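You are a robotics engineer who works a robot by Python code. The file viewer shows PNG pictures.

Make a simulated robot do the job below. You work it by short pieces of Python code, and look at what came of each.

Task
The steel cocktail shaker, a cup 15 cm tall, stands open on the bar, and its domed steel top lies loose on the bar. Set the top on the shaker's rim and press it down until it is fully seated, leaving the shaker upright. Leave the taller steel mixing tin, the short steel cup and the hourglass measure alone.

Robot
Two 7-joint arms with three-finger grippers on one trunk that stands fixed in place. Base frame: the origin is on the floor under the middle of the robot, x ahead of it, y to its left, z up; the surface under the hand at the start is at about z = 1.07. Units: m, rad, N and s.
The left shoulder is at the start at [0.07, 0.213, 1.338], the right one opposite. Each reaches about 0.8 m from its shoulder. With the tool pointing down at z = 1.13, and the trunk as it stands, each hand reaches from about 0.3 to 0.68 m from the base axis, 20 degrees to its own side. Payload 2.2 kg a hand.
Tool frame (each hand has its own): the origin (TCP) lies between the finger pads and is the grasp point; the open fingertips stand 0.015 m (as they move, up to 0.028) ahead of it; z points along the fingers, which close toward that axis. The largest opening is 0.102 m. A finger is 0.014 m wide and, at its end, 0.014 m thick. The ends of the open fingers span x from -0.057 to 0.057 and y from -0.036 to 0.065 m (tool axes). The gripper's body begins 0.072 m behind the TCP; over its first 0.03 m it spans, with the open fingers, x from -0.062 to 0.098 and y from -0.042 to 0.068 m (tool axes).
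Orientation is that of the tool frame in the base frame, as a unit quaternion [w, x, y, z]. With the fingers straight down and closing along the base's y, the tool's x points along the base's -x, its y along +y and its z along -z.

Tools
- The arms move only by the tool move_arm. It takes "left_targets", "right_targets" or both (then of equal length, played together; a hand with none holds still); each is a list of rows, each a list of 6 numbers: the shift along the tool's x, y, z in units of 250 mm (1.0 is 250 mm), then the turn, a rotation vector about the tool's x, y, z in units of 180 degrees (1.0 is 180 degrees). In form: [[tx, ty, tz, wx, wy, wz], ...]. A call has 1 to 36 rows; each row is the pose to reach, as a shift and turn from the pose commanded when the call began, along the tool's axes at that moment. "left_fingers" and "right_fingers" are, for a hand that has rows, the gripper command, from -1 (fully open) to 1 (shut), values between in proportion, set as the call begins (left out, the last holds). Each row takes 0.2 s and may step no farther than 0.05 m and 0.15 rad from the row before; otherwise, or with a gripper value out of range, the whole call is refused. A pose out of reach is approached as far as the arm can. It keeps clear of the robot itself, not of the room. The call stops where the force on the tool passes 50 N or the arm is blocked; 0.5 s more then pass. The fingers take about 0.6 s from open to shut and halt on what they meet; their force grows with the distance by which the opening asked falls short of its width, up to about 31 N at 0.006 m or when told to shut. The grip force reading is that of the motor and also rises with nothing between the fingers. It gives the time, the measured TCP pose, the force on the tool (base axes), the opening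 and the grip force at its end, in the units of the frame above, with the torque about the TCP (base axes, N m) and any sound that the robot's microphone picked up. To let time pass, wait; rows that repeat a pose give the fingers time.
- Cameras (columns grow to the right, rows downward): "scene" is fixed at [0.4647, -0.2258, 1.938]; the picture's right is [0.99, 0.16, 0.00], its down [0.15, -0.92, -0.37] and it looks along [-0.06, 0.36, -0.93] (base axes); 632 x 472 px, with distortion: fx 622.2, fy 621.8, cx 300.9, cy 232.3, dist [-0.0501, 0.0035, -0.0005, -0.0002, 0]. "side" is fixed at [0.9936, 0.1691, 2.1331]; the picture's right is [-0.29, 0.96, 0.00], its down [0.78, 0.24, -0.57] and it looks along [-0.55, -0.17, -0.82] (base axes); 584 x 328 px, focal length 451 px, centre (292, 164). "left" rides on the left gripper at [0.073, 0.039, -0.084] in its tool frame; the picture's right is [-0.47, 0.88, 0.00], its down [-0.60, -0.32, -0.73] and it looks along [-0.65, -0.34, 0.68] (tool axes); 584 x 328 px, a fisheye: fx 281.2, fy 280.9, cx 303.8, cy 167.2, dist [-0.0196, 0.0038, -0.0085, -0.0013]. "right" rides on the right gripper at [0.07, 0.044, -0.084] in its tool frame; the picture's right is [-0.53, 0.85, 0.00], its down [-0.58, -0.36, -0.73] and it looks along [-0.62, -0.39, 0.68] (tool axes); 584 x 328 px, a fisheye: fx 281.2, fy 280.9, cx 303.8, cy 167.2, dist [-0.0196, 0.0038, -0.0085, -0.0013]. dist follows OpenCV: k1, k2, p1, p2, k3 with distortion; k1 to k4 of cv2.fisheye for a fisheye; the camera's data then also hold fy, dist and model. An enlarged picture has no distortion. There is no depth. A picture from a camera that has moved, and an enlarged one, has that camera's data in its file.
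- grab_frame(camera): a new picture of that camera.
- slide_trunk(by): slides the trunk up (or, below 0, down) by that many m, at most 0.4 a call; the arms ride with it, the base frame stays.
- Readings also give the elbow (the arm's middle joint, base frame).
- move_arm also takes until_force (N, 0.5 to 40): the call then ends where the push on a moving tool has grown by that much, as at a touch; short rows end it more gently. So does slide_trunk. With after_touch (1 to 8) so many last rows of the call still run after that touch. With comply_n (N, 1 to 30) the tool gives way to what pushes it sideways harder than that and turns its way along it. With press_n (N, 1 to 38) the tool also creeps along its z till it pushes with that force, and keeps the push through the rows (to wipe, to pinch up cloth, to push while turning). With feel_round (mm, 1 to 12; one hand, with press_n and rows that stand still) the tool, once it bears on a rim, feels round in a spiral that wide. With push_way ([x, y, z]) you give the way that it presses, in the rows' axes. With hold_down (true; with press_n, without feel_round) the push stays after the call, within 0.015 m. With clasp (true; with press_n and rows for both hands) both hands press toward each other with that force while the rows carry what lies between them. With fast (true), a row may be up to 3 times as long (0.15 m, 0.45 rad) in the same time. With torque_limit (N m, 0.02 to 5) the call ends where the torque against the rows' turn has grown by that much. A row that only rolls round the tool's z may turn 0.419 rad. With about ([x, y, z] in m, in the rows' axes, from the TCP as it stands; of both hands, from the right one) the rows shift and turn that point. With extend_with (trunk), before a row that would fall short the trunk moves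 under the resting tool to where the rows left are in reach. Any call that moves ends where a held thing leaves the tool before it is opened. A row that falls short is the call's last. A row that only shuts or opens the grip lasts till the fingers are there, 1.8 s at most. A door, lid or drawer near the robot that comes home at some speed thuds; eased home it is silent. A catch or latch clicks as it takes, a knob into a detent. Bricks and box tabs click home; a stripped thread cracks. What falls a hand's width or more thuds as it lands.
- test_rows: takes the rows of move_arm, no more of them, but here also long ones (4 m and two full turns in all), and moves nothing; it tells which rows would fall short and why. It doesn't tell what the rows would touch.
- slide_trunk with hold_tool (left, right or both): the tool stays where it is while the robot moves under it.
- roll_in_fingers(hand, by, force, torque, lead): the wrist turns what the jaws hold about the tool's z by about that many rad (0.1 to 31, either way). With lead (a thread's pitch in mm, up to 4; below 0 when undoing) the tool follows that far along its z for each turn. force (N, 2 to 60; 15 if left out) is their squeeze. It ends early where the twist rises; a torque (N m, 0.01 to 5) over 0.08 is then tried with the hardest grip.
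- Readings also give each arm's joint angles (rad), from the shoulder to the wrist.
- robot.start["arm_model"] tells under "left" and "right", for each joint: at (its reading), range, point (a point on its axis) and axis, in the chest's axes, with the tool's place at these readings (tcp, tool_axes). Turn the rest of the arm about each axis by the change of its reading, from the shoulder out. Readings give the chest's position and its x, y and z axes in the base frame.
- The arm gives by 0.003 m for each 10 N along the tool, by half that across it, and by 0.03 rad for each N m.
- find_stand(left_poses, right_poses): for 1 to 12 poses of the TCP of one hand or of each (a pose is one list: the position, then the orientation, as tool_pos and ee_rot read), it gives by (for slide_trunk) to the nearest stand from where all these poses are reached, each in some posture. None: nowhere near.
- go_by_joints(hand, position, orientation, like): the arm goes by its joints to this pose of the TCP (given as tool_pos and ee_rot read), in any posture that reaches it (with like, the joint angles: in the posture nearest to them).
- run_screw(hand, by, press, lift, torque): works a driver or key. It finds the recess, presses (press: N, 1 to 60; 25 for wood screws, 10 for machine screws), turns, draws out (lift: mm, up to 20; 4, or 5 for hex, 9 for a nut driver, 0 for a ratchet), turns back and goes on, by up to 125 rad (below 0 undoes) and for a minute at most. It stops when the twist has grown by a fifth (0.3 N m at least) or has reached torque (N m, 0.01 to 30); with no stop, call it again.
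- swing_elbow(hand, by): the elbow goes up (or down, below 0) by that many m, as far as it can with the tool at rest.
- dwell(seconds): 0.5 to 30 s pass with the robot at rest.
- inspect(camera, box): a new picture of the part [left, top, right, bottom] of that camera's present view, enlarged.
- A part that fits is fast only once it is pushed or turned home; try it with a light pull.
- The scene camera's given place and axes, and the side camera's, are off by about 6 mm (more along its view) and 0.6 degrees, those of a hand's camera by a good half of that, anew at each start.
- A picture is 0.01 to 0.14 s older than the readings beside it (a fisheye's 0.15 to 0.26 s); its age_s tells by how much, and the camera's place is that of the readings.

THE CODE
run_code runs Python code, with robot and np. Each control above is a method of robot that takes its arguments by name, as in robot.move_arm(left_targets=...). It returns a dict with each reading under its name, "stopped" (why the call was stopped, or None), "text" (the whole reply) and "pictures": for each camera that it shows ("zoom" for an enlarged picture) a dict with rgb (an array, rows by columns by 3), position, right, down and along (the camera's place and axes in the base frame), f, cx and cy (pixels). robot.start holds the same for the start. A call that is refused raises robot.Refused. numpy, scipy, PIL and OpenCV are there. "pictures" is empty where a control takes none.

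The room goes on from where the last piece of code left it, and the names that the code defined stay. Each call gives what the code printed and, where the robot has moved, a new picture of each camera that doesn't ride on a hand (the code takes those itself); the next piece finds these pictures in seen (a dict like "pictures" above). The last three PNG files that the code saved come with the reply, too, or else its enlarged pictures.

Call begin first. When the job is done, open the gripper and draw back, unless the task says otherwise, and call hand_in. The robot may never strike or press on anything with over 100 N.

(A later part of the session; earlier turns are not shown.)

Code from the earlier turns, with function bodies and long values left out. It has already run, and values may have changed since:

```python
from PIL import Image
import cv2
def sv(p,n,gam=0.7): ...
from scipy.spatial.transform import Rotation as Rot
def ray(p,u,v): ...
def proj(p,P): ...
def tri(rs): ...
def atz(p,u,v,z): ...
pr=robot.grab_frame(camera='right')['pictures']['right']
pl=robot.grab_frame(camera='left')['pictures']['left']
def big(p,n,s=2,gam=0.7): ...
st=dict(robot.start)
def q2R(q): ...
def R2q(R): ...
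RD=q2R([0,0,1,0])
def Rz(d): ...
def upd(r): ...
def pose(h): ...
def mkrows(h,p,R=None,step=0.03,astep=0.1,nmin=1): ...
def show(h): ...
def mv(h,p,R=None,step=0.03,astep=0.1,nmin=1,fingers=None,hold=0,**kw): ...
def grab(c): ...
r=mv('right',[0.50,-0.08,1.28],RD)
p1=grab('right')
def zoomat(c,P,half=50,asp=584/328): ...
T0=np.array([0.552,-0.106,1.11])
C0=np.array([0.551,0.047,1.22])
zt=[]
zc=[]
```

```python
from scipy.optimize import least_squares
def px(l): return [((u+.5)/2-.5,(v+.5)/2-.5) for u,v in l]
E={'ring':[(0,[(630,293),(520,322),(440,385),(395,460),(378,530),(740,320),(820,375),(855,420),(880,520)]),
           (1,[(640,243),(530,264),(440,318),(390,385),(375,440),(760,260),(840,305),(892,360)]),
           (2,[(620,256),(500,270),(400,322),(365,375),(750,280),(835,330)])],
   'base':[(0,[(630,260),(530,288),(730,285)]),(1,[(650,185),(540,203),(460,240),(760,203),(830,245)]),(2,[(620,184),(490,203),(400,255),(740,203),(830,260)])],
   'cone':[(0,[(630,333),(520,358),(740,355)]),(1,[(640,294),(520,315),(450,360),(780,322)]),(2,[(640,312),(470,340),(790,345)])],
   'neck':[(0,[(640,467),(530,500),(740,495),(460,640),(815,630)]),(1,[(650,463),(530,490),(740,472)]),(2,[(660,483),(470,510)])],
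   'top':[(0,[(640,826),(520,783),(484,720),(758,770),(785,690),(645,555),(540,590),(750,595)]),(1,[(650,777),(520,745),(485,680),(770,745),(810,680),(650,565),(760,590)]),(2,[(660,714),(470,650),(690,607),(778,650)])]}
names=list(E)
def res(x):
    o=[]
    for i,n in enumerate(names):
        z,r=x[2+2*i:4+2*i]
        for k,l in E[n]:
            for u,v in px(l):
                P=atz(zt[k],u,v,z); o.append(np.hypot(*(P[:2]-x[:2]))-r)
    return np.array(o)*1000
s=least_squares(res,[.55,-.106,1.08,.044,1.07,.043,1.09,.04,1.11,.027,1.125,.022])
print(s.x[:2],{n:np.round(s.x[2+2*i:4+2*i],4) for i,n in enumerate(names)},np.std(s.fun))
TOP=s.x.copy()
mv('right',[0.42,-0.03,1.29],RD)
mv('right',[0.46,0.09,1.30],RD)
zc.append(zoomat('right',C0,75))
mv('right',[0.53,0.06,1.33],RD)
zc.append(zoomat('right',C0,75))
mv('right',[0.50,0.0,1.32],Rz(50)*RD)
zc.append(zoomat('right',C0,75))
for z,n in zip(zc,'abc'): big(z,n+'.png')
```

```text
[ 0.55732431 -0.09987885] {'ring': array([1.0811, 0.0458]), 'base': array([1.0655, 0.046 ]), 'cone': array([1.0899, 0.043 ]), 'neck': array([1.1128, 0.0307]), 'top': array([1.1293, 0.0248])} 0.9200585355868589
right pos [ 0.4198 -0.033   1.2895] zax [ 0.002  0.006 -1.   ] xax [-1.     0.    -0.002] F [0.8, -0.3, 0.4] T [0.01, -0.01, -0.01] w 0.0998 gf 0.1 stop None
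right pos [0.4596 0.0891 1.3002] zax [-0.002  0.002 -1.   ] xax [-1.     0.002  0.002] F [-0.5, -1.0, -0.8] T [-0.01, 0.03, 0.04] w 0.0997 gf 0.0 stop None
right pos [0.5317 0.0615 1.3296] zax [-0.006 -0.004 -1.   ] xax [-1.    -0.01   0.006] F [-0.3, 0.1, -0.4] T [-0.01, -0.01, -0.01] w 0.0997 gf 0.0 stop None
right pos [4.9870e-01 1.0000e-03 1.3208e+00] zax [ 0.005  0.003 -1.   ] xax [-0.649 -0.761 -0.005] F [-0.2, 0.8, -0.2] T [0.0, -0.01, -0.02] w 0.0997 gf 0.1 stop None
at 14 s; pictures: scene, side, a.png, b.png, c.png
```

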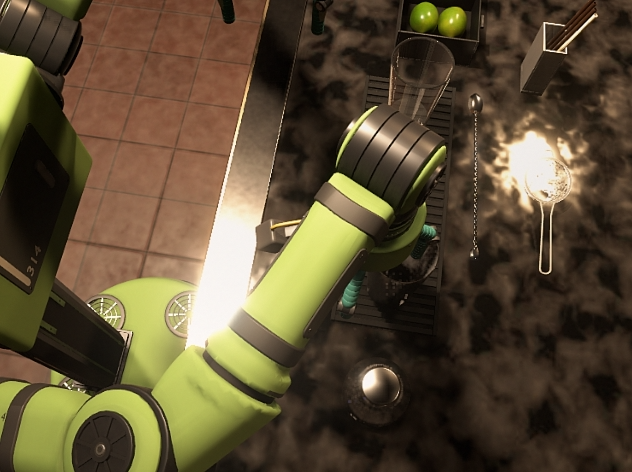

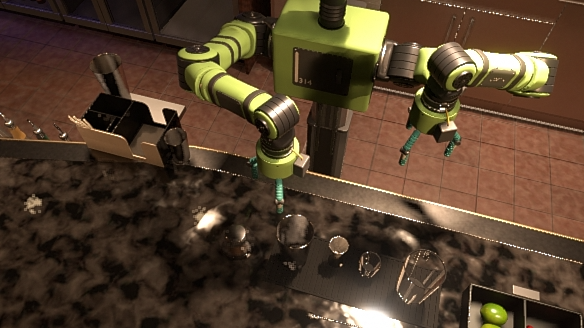

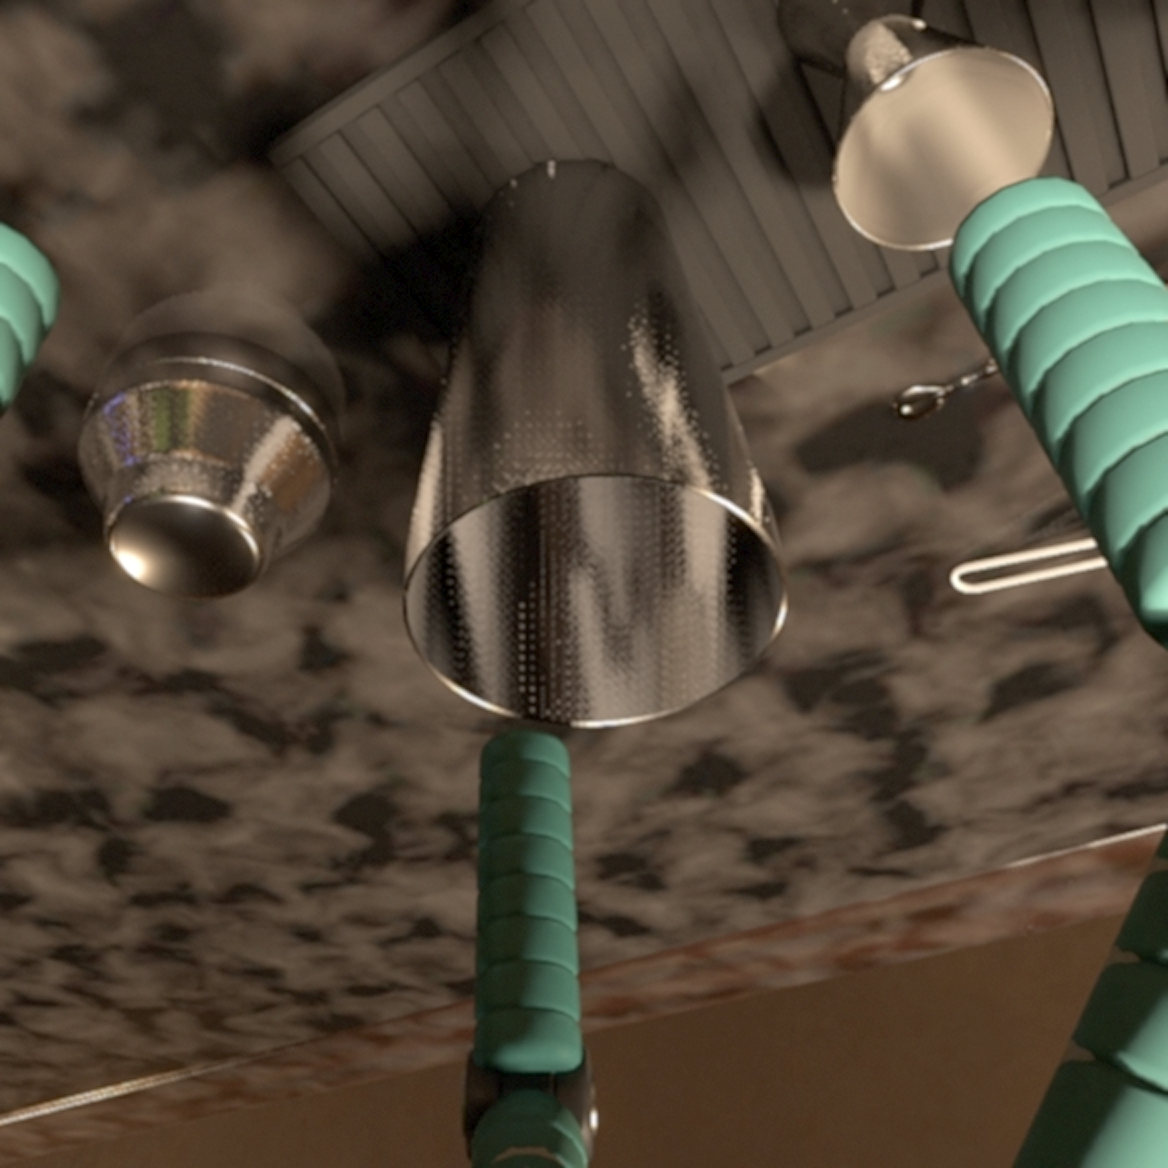

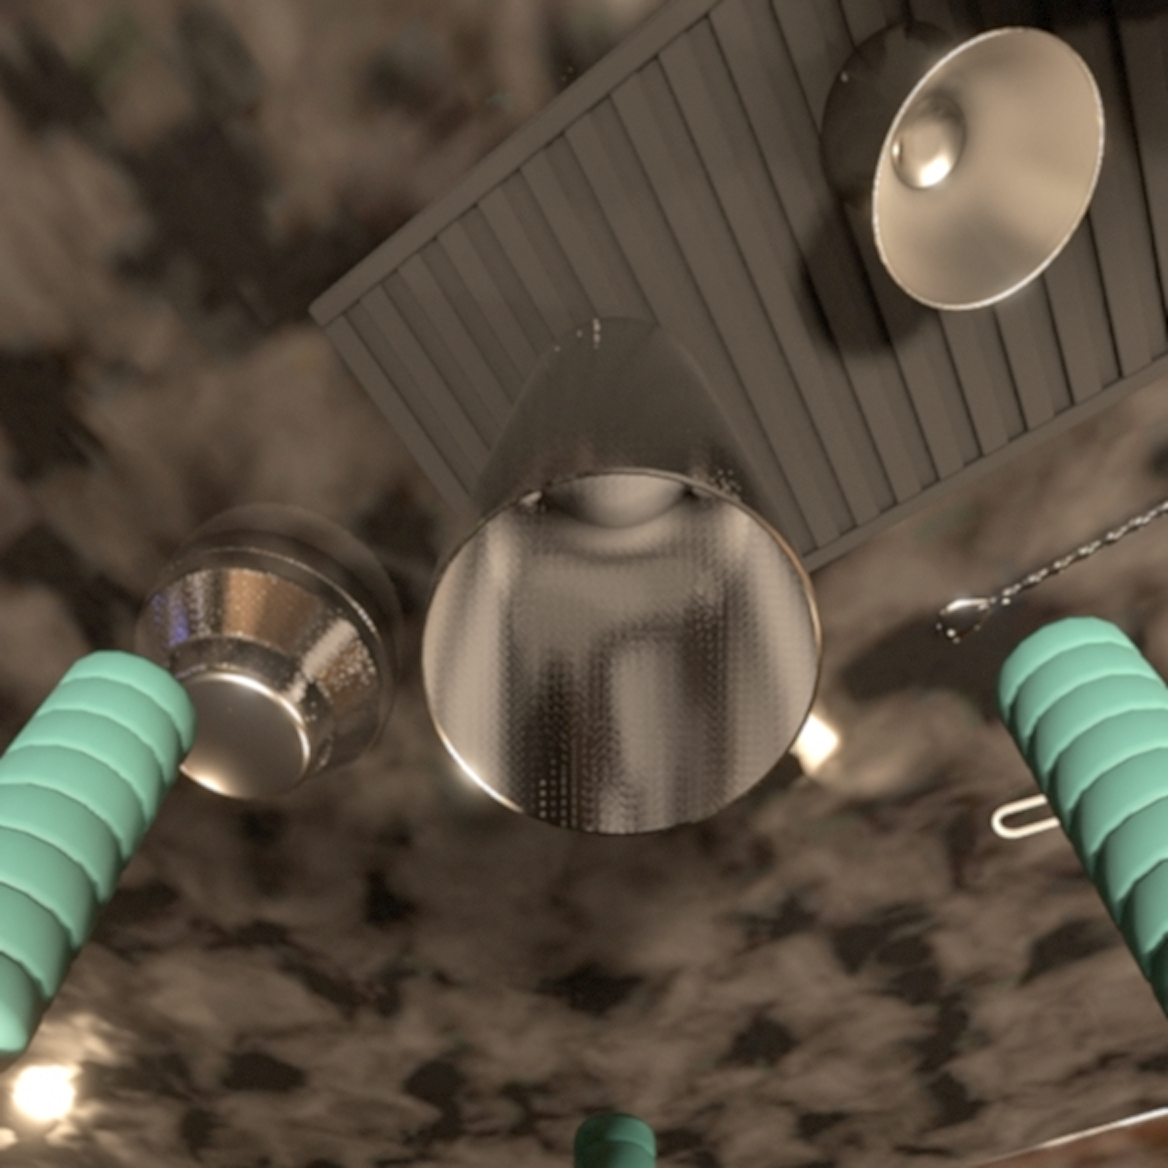

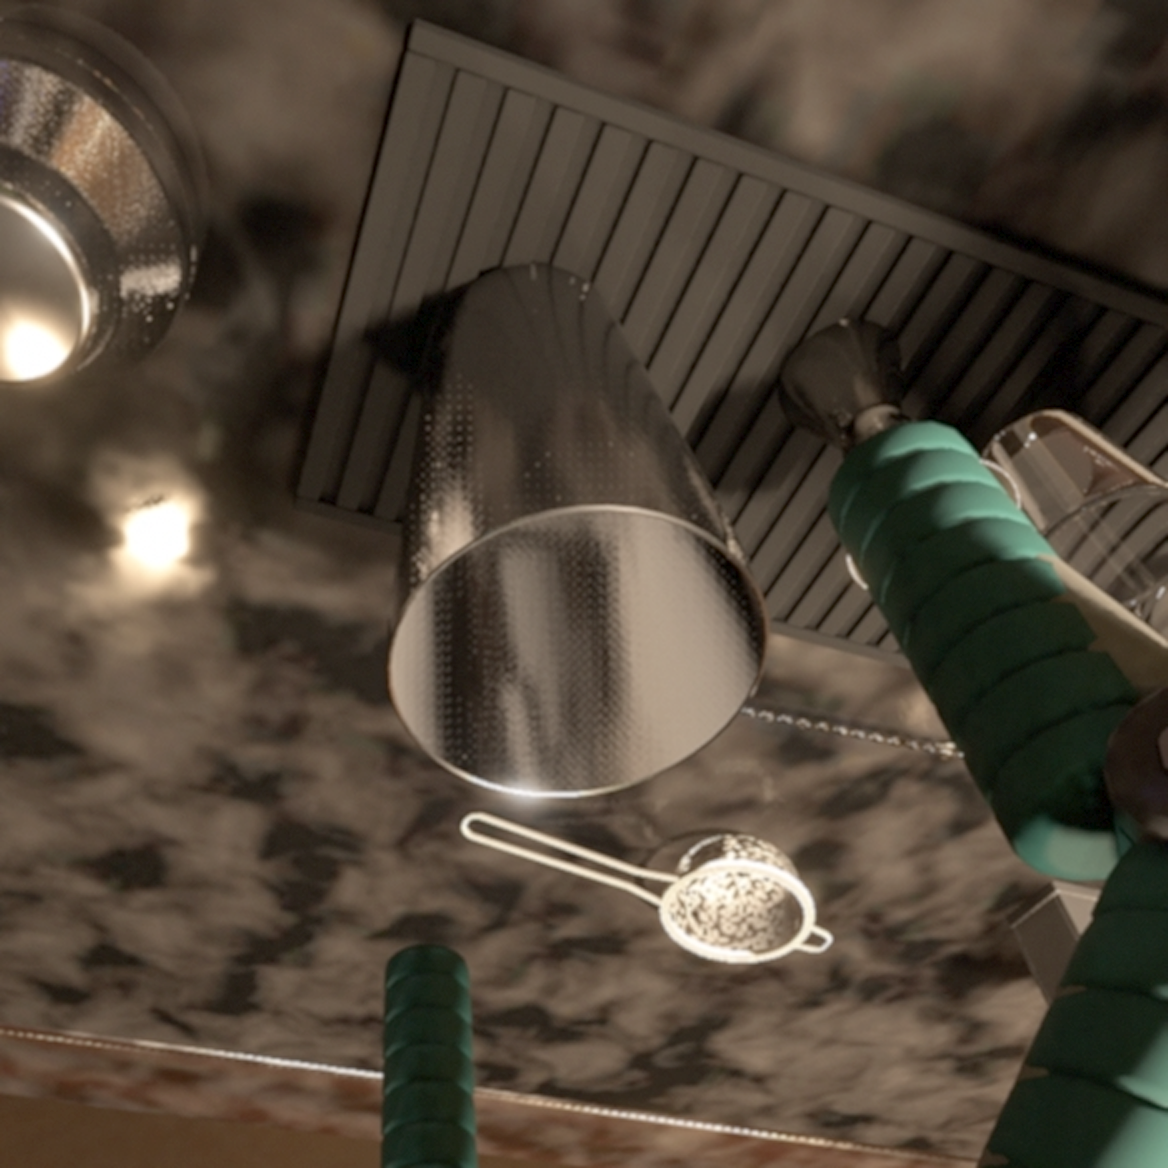

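```python
RIM=[(0,[(600,475),(500,494),(430,545),(405,605),(450,685),(520,717),(590,724),(680,708),(760,655),(785,600),(760,535),(690,487)]),
     (1,[(620,470),(520,497),(450,560),(424,660),(455,757),(520,810),(620,834),(720,812),(795,742),(821,645),(790,555),(710,487)]),
     (2,[(610,508),(500,530),(420,588),(390,675),(420,747),(480,783),(560,795),(650,779),(740,712),(766,635),(740,565),(680,522)])]
def corr(p,c):
    q=dict(p); M=np.stack([p['right'],p['down'],p['along']],1).astype(float)
    q['position']=np.array(p['position'])+M@c[:3]
    M2=M@Rot.from_rotvec(c[3:6]).as_matrix()
    q['right'],q['down'],q['along']=M2.T
    return q
def resr(x,c=np.zeros(6)):
    o=[]
    for k,l in RIM:
        for u,v in px(l):
            P=atz(corr(zc[k],c),u,v,x[2]); o.append(np.hypot(*(P[:2]-x[:2]))-x[3])
    return np.array(o)*1000
s=least_squares(resr,[.55,.047,1.22,.043]); print(s.x,np.std(s.fun))
for k in range(3):
    R_=RIM; RIM=[R_[k]]
    s1=least_squares(lambda y:resr([y[0],y[1],s.x[2],y[2]]),[.55,.047,.043]); print(k,s1.x,np.std(s1.fun)); RIM=R_
def rest(x,c):
    o=[]
    for i,n in enumerate(names):
        z,r=x[2+2*i:4+2*i]
        for k,l in E[n]:
            for u,v in px(l):
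                P=atz(corr(zt[k],c),u,v,z); o.append(np.hypot(*(P[:2]-x[:2]))-r)
    return np.array(o)*1000
def resall(y):
    c=y[:6]
    return np.concatenate([resr(y[6:10],c)/0.5,rest(y[10:],c)/1.0,c[:3]/0.002,c[3:]/0.005])
s2=least_squares(resall,np.r_[np.zeros(6),s.x,TOP],x_scale=0.001); print(np.round(s2.x,4),np.std(s2.fun))
```

```text
[0.5516374  0.05322161 1.23293694 0.04087549] 1.216199889878048
0 [0.55078222 0.05311974 0.04073165] 0.23597831912688072
1 [0.55368475 0.0523108  0.04127995] 0.26942136818397044
2 [0.55054734 0.05431989 0.04066998] 0.22996459961993537
[-2.7000e-03 -3.7000e-03 -4.0000e-03  6.4000e-03 -1.0000e-03 -7.0000e-03
  5.4890e-01  5.1500e-02  1.2268e+00  4.2000e-02  5.4990e-01 -9.8900e-02
  1.0802e+00  4.5900e-02  1.0650e+00  4.6300e-02  1.0892e+00  4.3200e-02
  1.1119e+00  3.0700e-02  1.1281e+00  2.4700e-02] 0.7969511468762447
at 14 s; pictures: none, as the robot has not moved
```

```python
C0=np.array([0.550,0.052,1.225])
r=mv('right',[0.55,0.052,1.32],Rz(50)*RD); print(r['text'])
for a in (-60,-100,120,170): 
    print(a,robot.test_rows(right_targets=mkrows('right',[0.55,0.052,1.32],Rz(a)*RD))['text'])
```

```text
right pos [0.5209 0.0225 1.321 ] zax [-0.004  0.005 -1.   ] xax [-0.643 -0.765 -0.001] F [0.1, 0.1, -0.4] T [0.01, -0.02, 0.0] w 0.0997 gf 0.1 stop None
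time: 14.9
left_tool_pos: [0.3612, 0.2685, 1.3903]
left_ee_rot: [0.0, -0.001, 1.0, -0.001]
left_force: [0.1, -0.1, 0.1]
left_wrist_torque: [0.01, -0.02, 0.01]
left_grip_width: 0.1001
left_grip_force: 0.1
left_joint angles: [2.482, 1.002, -1.791, 1.836, 2.206, -1.967, 0.911]
left_elbow: [0.1885, 0.453, 1.4826]
right_tool_pos: [0.5209, 0.0225, 1.321]
right_ee_rot: [-0.001, -0.422, 0.906, 0.003]
right_force: [0.1, 0.1, -0.4]
right_wrist_torque: [0.01, -0.02, 0.0]
right_grip_width: 0.0997
right_grip_force: 0.1
right_joint angles: [1.838, -0.026, -1.262, 0.918, -1.527, 1.967, -3.016]
right_elbow: [0.3575, -0.1784, 1.4244]
right hand out of reach, approached as far as the arm can: row 2 (row 2: joint 6, 7 at its end (1 is at the shoulder); short by 0.017 m and 0.0 rad)
right joints allow a turn about the tool's z of: [5.934, 0.0]
trunk travel left (down, up): [-0.875, 0.065]
chest position: [-0.0005, 0.0005, 1.337]
chest axes: [[1.0, 0.0, 0.0001], [0.0, 1.0, -0.0003], [-0.0001, 0.0003, 1.0]]
-60 every row is in reach
-100 every row is in reach
120 right hand would fall short: row 1, 2, 3, 4, 5, 6, 7, 8, 9, 10, 11, 12, 13 (row 1: joint 6, 7 at its end (1 is at the shoulder); short by 0.004 m and 0.087 rad; another posture of the arm reaches the last pose; with extend_with the robot looks for a place from which the rows are in reach)
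170 right hand would fall short: row 1, 2, 3, 4, 5, 6, 7, 8, 9, 10, 11, 12, 13, 14, 15, 16, 17, 18, 19, 20, 21 (row 1: joint 6, 7 at its end (1 is at the shoulder); short by 0.003 m and 0.087 rad; another posture of the arm reaches the last pose; with extend_with the robot looks for a place from which the rows are in reach)
at 15 s; pictures: scene, side
```

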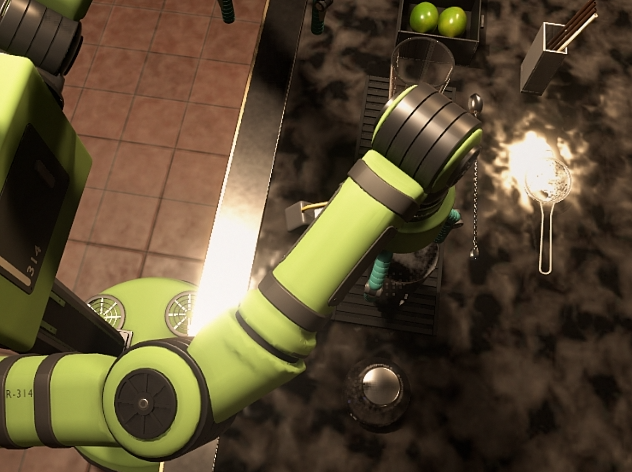

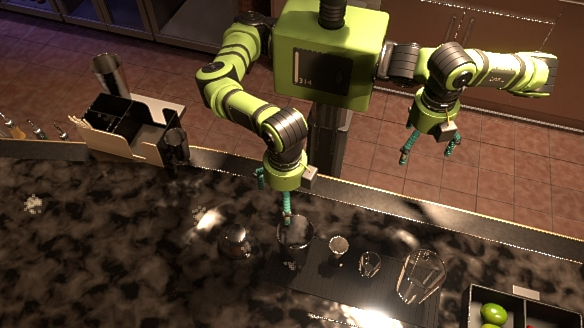

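```python
r=upd(robot.slide_trunk(by=0.055)); show('right'); show('left')
zr=[]
for a in (0,-60,-120,-180,-240):
    r=mv('right',[0.55,0.052,1.315],Rz(a)*RD,astep=0.13)
    print(st['right_joint angles'], 'short' in r['text'])
    robot.dwell(seconds=0.5)
    zr.append(zoomat('right',C0,62))
def mont(L,n,cols=3,gam=0.7):
    ims=[p['rgb'] if isinstance(p,dict) else p for p in L]
    while len(ims)%cols: ims.append(np.zeros_like(ims[0]))
    sv(np.vstack([np.hstack(ims[i:i+cols]) for i in range(0,len(ims),cols)]),n,gam)
mont(zr,'a.png')
```

```text
right pos [0.5212 0.0232 1.3744] zax [-0.006  0.004 -1.   ] xax [-0.643 -0.765  0.001] F [-0.1, -0.5, -0.4] T [0.02, 0.02, -0.01] w 0.0997 gf 0.0 stop None
left pos [0.3612 0.2692 1.4445] zax [-0.002 -0.002 -1.   ] xax [-1.    -0.002  0.002] F [0.4, 0.1, -0.7] T [-0.02, 0.04, -0.02] w 0.1001 gf 0.0 stop None
right pos [0.551  0.0513 1.3151] zax [ 0.006 -0.002 -1.   ] xax [-1.     0.006 -0.006] F [-0.2, -0.8, 0.3] T [0.01, 0.01, -0.02] w 0.0997 gf 0.2 stop None
[1.805, -0.15, -1.457, 0.71, -1.482, 1.794, -2.253] False
right pos [0.5485 0.0508 1.3162] zax [ 0.002 -0.001 -1.   ] xax [-0.504  0.864 -0.002] F [-0.6, 0.7, -0.4] T [-0.01, -0.02, 0.0] w 0.0997 gf 0.1 stop None
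[1.813, -0.152, -1.475, 0.707, -1.459, 1.787, -1.216] False
right pos [0.5508 0.0514 1.3158] zax [ 0.001 -0.002 -1.   ] xax [ 0.502  0.865 -0.001] F [0.4, 0.3, 0.2] T [0.01, -0.01, 0.0] w 0.0997 gf 0.1 stop None
[1.82, -0.161, -1.499, 0.688, -1.436, 1.778, -0.173] False
right pos [0.5487 0.0541 1.3143] zax [ 0.002  0.004 -1.   ] xax [1.    0.004 0.002] F [0.5, 0.6, -0.4] T [0.0, 0.0, -0.03] w 0.0997 gf 0.0 stop None
[1.829, -0.154, -1.524, 0.703, -1.408, 1.765, 0.876] False
right pos [0.5505 0.0508 1.3144] zax [ 0.  0. -1.] xax [ 0.501 -0.865  0.   ] F [-0.8, 0.5, -0.2] T [0.05, -0.01, -0.01] w 0.0997 gf 0.2 stop None
[1.84, -0.152, -1.557, 0.695, -1.375, 1.756, 1.915] False
at 30 s; pictures: scene, side, a.png
```

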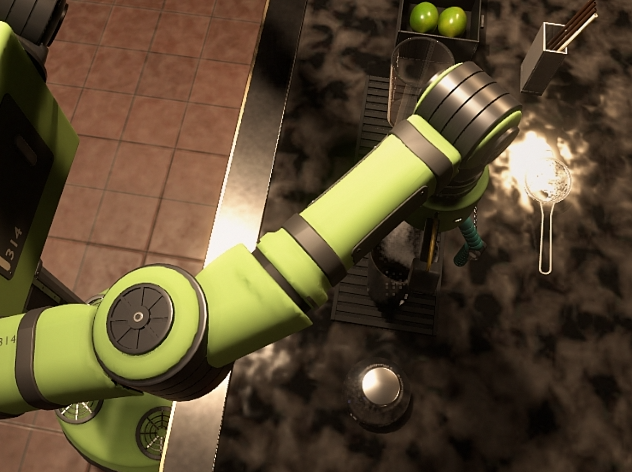

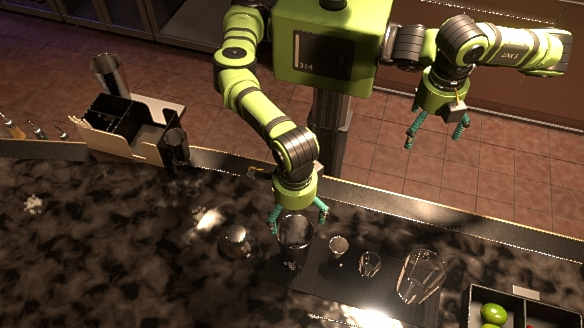

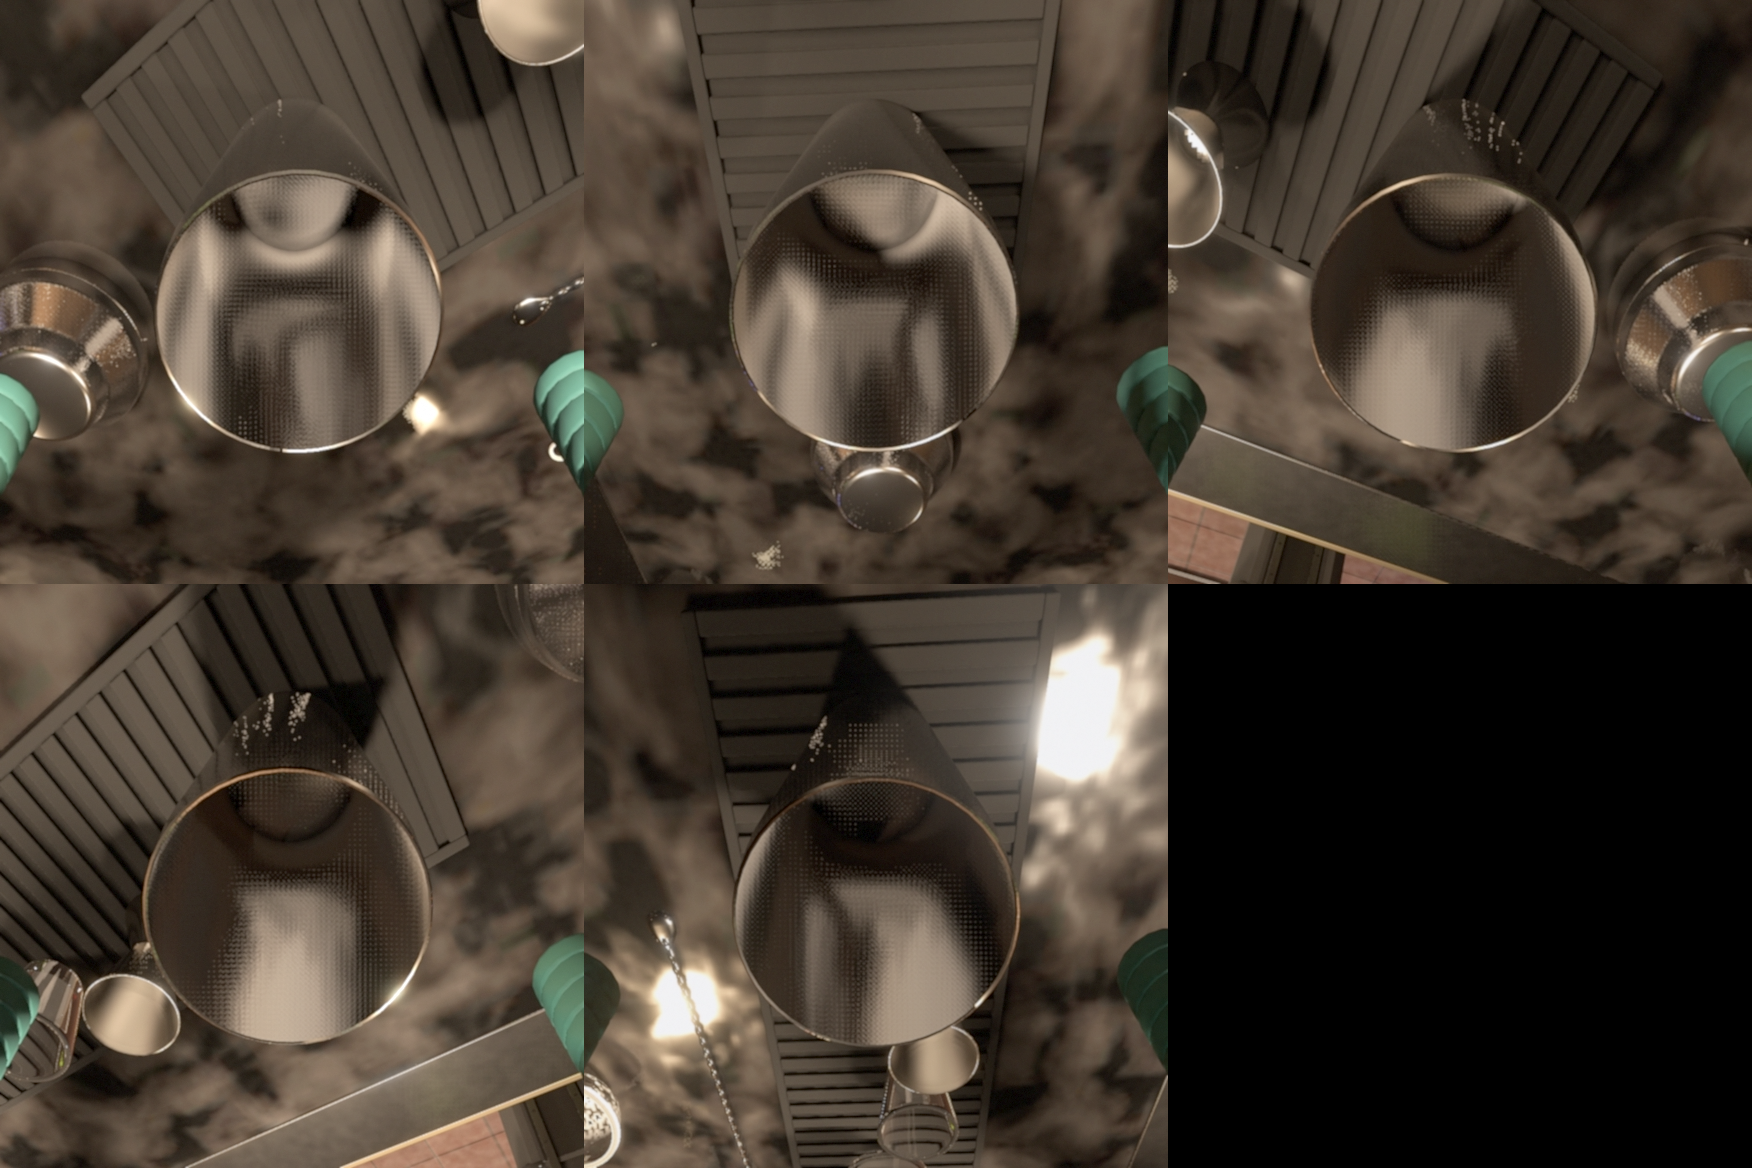

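```python
G=[[(295,172),(230,187),(180,233),(157,320),(178,392),(230,437),(297,452),(360,439),(415,392),(441,315),(425,245),(370,190)],
   [(875,171),(810,187),(760,230),(733,310),(755,385),(810,434),(876,448),(940,435),(995,388),(1017,312),(995,235),(940,187)],
   [(1450,176),(1390,190),(1340,228),(1311,310),(1330,382),(1385,433),(1456,450),(1520,436),(1572,393),(1596,315),(1575,243),(1515,191)],
   [(288,769),(225,783),(170,827),(145,905),(165,978),(220,1028),(290,1043),(355,1029),(405,987),(432,905),(410,832),(350,784)],
   [(875,778),(810,793),(760,835),(735,912),(757,985),(810,1031),(876,1046),(940,1033),(990,993),(1018,912),(995,838),(940,793)]]
OBS=[(zr[k],[(u-584*(k%3),v-584*(k//3)) for u,v in l]) for k,l in enumerate(G)]+[(zc[k],px(l)) for k,l in RIM]
def circ(obs,x,c):
    o=[]
    for p,l in obs:
        q=corr(p,c)
        for u,v in l:
            P=atz(q,u,v,x[2]); o.append(np.hypot(*(P[:2]-x[:2]))-x[3])
    return np.array(o)*1000
for ob in OBS:
    s1=least_squares(lambda y:circ([ob],[y[0],y[1],1.225,y[2]],np.zeros(6)),[.55,.047,.043]); print(np.round(s1.x,4),np.std(s1.fun))
def resall(y):
    c=y[:6]
    return np.concatenate([circ(OBS,y[6:10],c)/0.7,rest(y[10:],c)/1.0,c[:3]/0.002,c[3:]/0.005])
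s2=least_squares(resall,s2.x,x_scale=0.001); np.set_printoptions(suppress=True); print(np.round(s2.x,4),np.std(s2.fun))
CAL=s2.x[:6]
for ob in OBS:
    s1=least_squares(lambda y:circ([ob],[y[0],y[1],s2.x[8],y[2]],CAL),[.55,.047,.043]); print(np.round(s1.x,4),np.std(s1.fun))
```

```text
[0.5558 0.0506 0.0432] 0.3685079623574474
[0.5498 0.0488 0.0424] 0.2504013123050793
[0.5448 0.0517 0.0428] 0.23064972192484157
[0.5437 0.0575 0.0431] 0.22495325246786316
[0.5502 0.0606 0.043 ] 0.18938182702176223
[0.5592 0.0489 0.0429] 0.2483358494491405
[0.5577 0.05   0.0431] 0.2811795586456911
[0.5567 0.058  0.0426] 0.2406908676995434
[ 0.0009 -0.0026 -0.0017  0.0063 -0.0039 -0.0045  0.5501  0.0542  1.2283
  0.0416  0.5536 -0.0977  1.0795  0.0459  1.0642  0.0463  1.0885  0.0432
  1.1111  0.0307  1.1273  0.0247] 0.972078048652294
[0.5502 0.0538 0.042 ] 0.33141783313900014
[0.5499 0.0551 0.0412] 0.2278797664327385
[0.5505 0.0547 0.0416] 0.21285310646059752
[0.5493 0.0542 0.0419] 0.2542975566763191
[0.5502 0.0541 0.0418] 0.15347687101575838
[0.5502 0.0539 0.0413] 0.19341895077946694
[0.5516 0.0534 0.0419] 0.2443628195325965
[0.5487 0.0542 0.0412] 0.2555674816937138
at 30 s; pictures: none, as the robot has not moved
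```

```python
RC=np.array([0.5502,0.0542,1.227])
T0=np.array([0.5536,-0.0977,1.10])
mv('right',[0.5536,-0.0977,1.315],Rz(-210)*RD,astep=0.13)
zq=[]
mv('right',[0.5536,-0.0977,1.27],Rz(-210)*RD); robot.dwell(seconds=0.5)
zq.append(zoomat('right',T0,45))
mv('right',[0.5536,-0.0977,1.27],Rz(-120)*RD,astep=0.13); robot.dwell(seconds=0.5)
zq.append(zoomat('right',T0,45))
mv('right',[0.5536,-0.0977,1.27],Rz(-30)*RD,astep=0.13); robot.dwell(seconds=0.5)
zq.append(zoomat('right',T0,45))
def over(p,cs,s=2,c=None):
    a=cv2.resize((255*(p['rgb']/255.)**0.7).astype(np.uint8),None,fx=s,fy=s,interpolation=cv2.INTER_CUBIC)
    q=p if c is None else corr(p,c)
    t=np.linspace(0,2*np.pi,48,endpoint=False)
    for x,y,z,r in cs:
        for u,v in proj(q,np.stack([x+r*np.cos(t),y+r*np.sin(t),z+0*t],1)):
            cv2.circle(a,(int(round((u+.5)*s-.5)),int(round((v+.5)*s-.5))),2,(0,255,0),-1)
    return a
tp=s2.x[10:]
for z,n in zip(zq,'abc'): Image.fromarray(over(z,[(tp[0],tp[1],tp[2+2*i],tp[3+2*i]) for i in (0,4)],c=CAL)).save(n+'.png')
```

```text
right pos [ 0.5523 -0.0971  1.3148] zax [-0.007  0.004 -1.   ] xax [ 0.864 -0.504 -0.008] F [-0.5, 0.0, 1.1] T [-0.01, 0.0, 0.01] w 0.0997 gf 0.0 stop None
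right pos [ 0.5552 -0.0991  1.2711] zax [ 0.004 -0.007 -1.   ] xax [ 0.868 -0.497  0.007] F [0.0, -0.4, 1.0] T [-0.03, -0.01, 0.02] w 0.0997 gf 0.0 stop None
right pos [ 0.5537 -0.0959  1.2697] zax [-0.001  0.002 -1.   ] xax [0.5   0.866 0.001] F [-0.1, -0.8, -0.5] T [-0.01, 0.0, -0.04] w 0.0997 gf 0.0 stop None
right pos [ 0.5524 -0.0986  1.2687] zax [-0.001 -0.002 -1.   ] xax [-0.866  0.5   -0.001] F [0.3, -0.4, -0.7] T [0.02, -0.02, -0.02] w 0.0997 gf 0.0 stop None
at 41 s; pictures: scene, side, a.png, b.png, c.png
```

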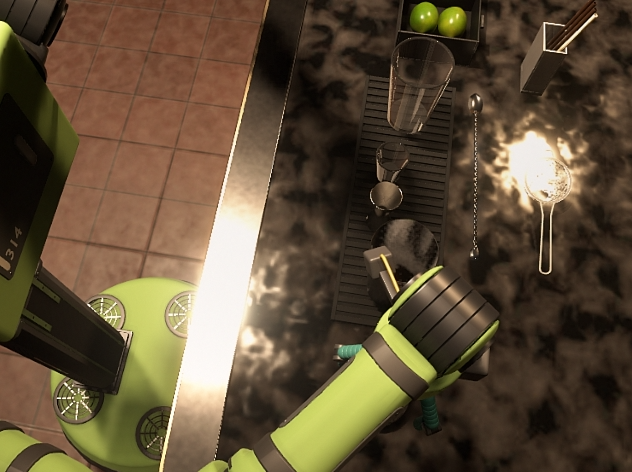

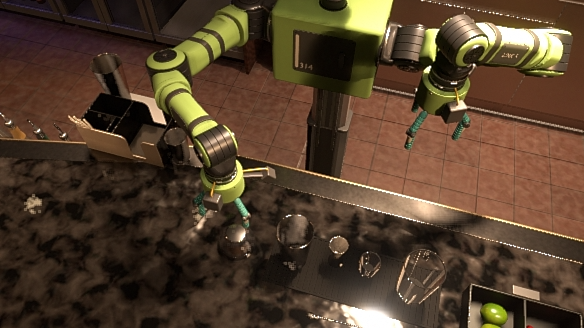

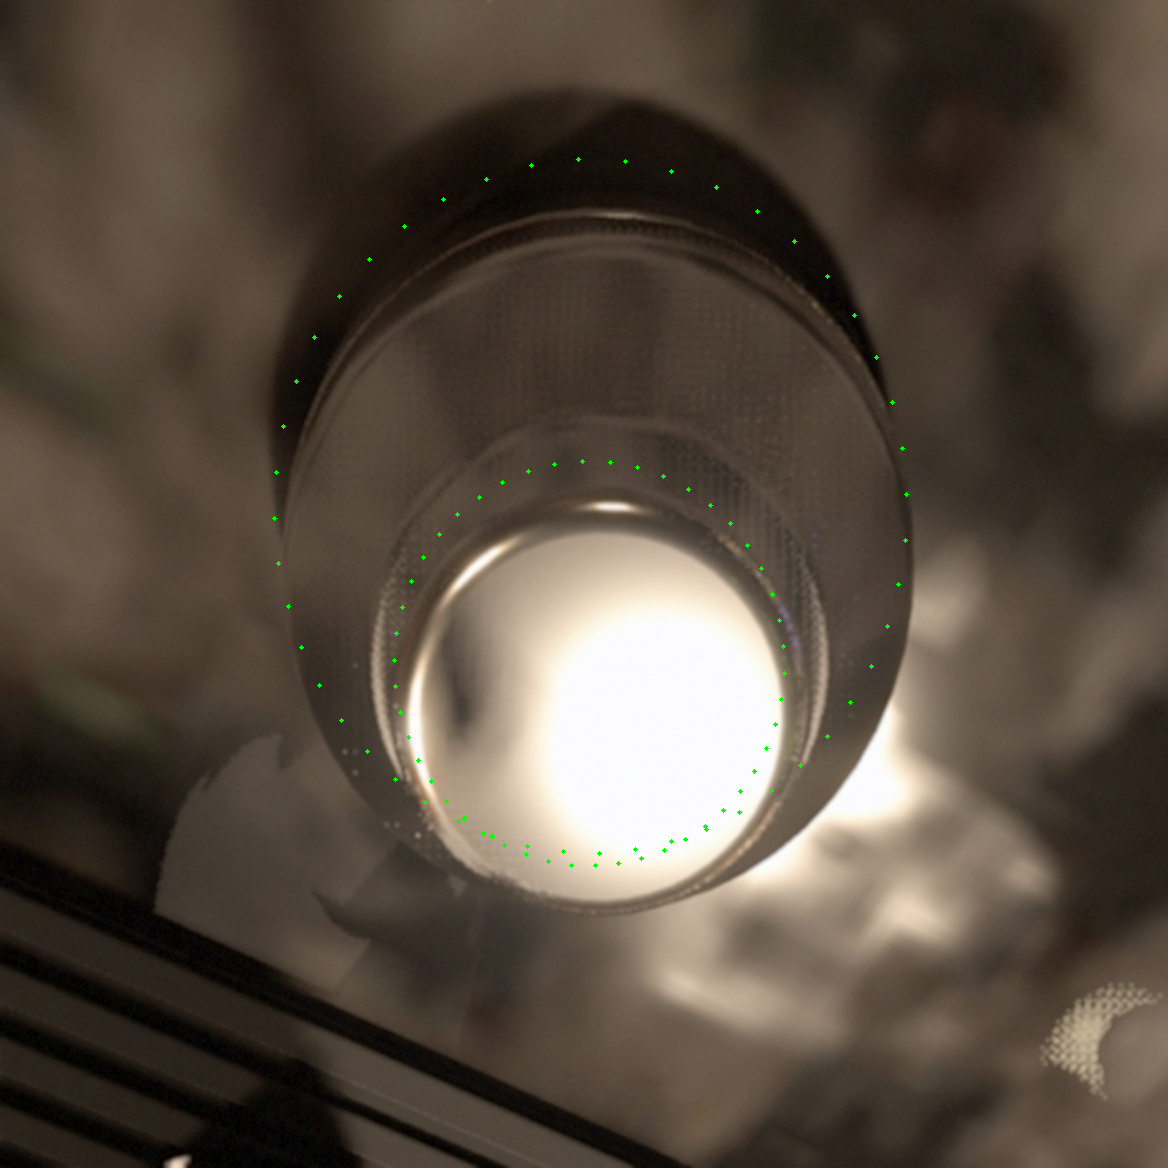

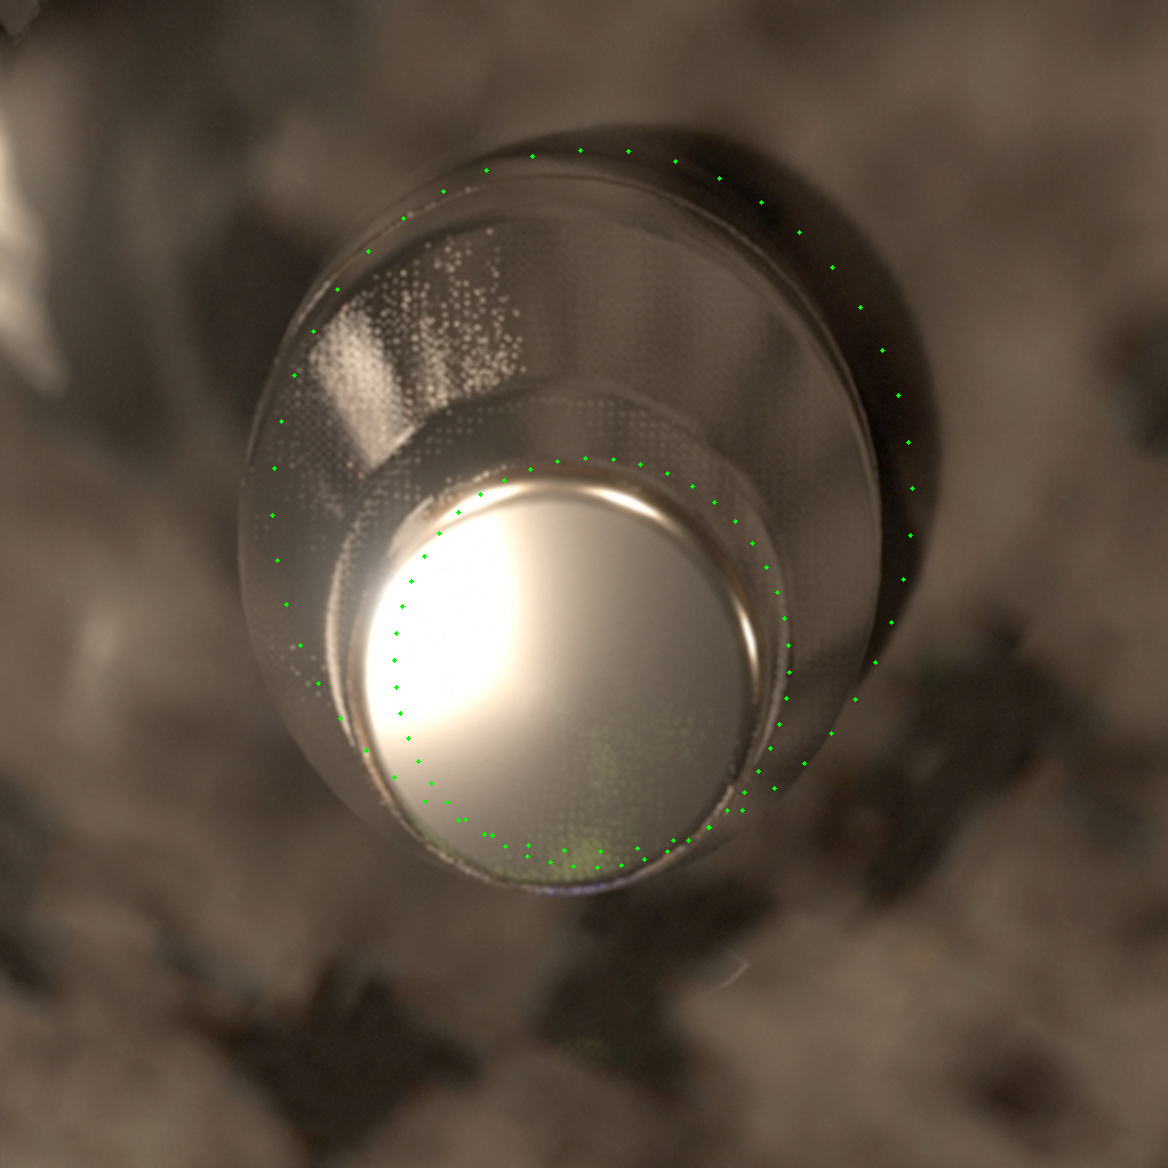

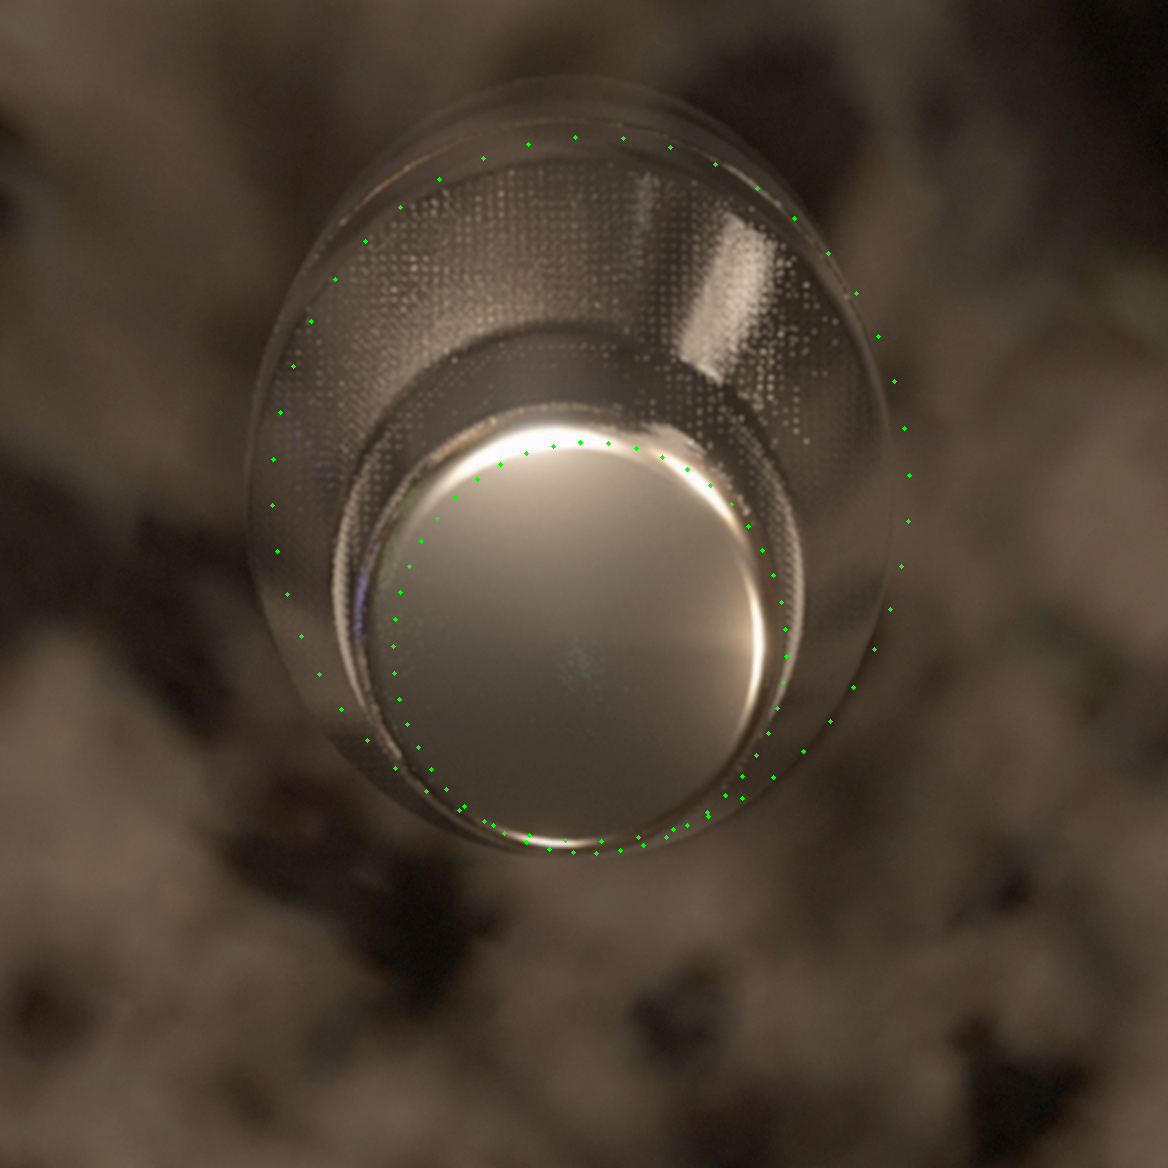

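```python
zt3=zt[:3]; zt=zt3+zq
E['ring']+= [(3,[(610,213),(480,240),(380,310),(320,400),(740,245),(815,305),(870,385)]),
             (4,[(550,175),(410,214),(310,305),(255,420),(700,213),(800,295),(865,420)]),
             (5,[(560,120),(410,165),(340,222),(740,175),(830,262)])]
E['top']+= [(3,[(610,510),(480,565),(414,710),(450,840),(600,905),(740,850),(788,720),(750,585)]),
            (4,[(550,485),(430,520),(365,665),(420,830),(560,885),(700,830),(752,660),(660,515)]),
            (5,[(560,438),(440,480),(372,620),(420,775),(560,843),(700,795),(759,640),(700,485)])]
s2=least_squares(resall,s2.x,x_scale=0.001); print(np.round(s2.x,4),np.std(s2.fun))
CAL=s2.x[:6]; tp=s2.x[10:]
mont([over(z,[(tp[0],tp[1],tp[2+2*i],tp[3+2*i]) for i in (0,1,4)],c=CAL,s=1) for z in zt],'a.png',gam=1)
```

```text
[ 0.0002 -0.0029 -0.0016  0.0113  0.0001 -0.0035  0.5502  0.0543  1.2258
  0.042   0.5509 -0.0956  1.0804  0.0456  1.0637  0.0449  1.0876  0.0415
  1.111   0.0298  1.1276  0.0246] 1.039123864941574
at 41 s; pictures: a.png
```

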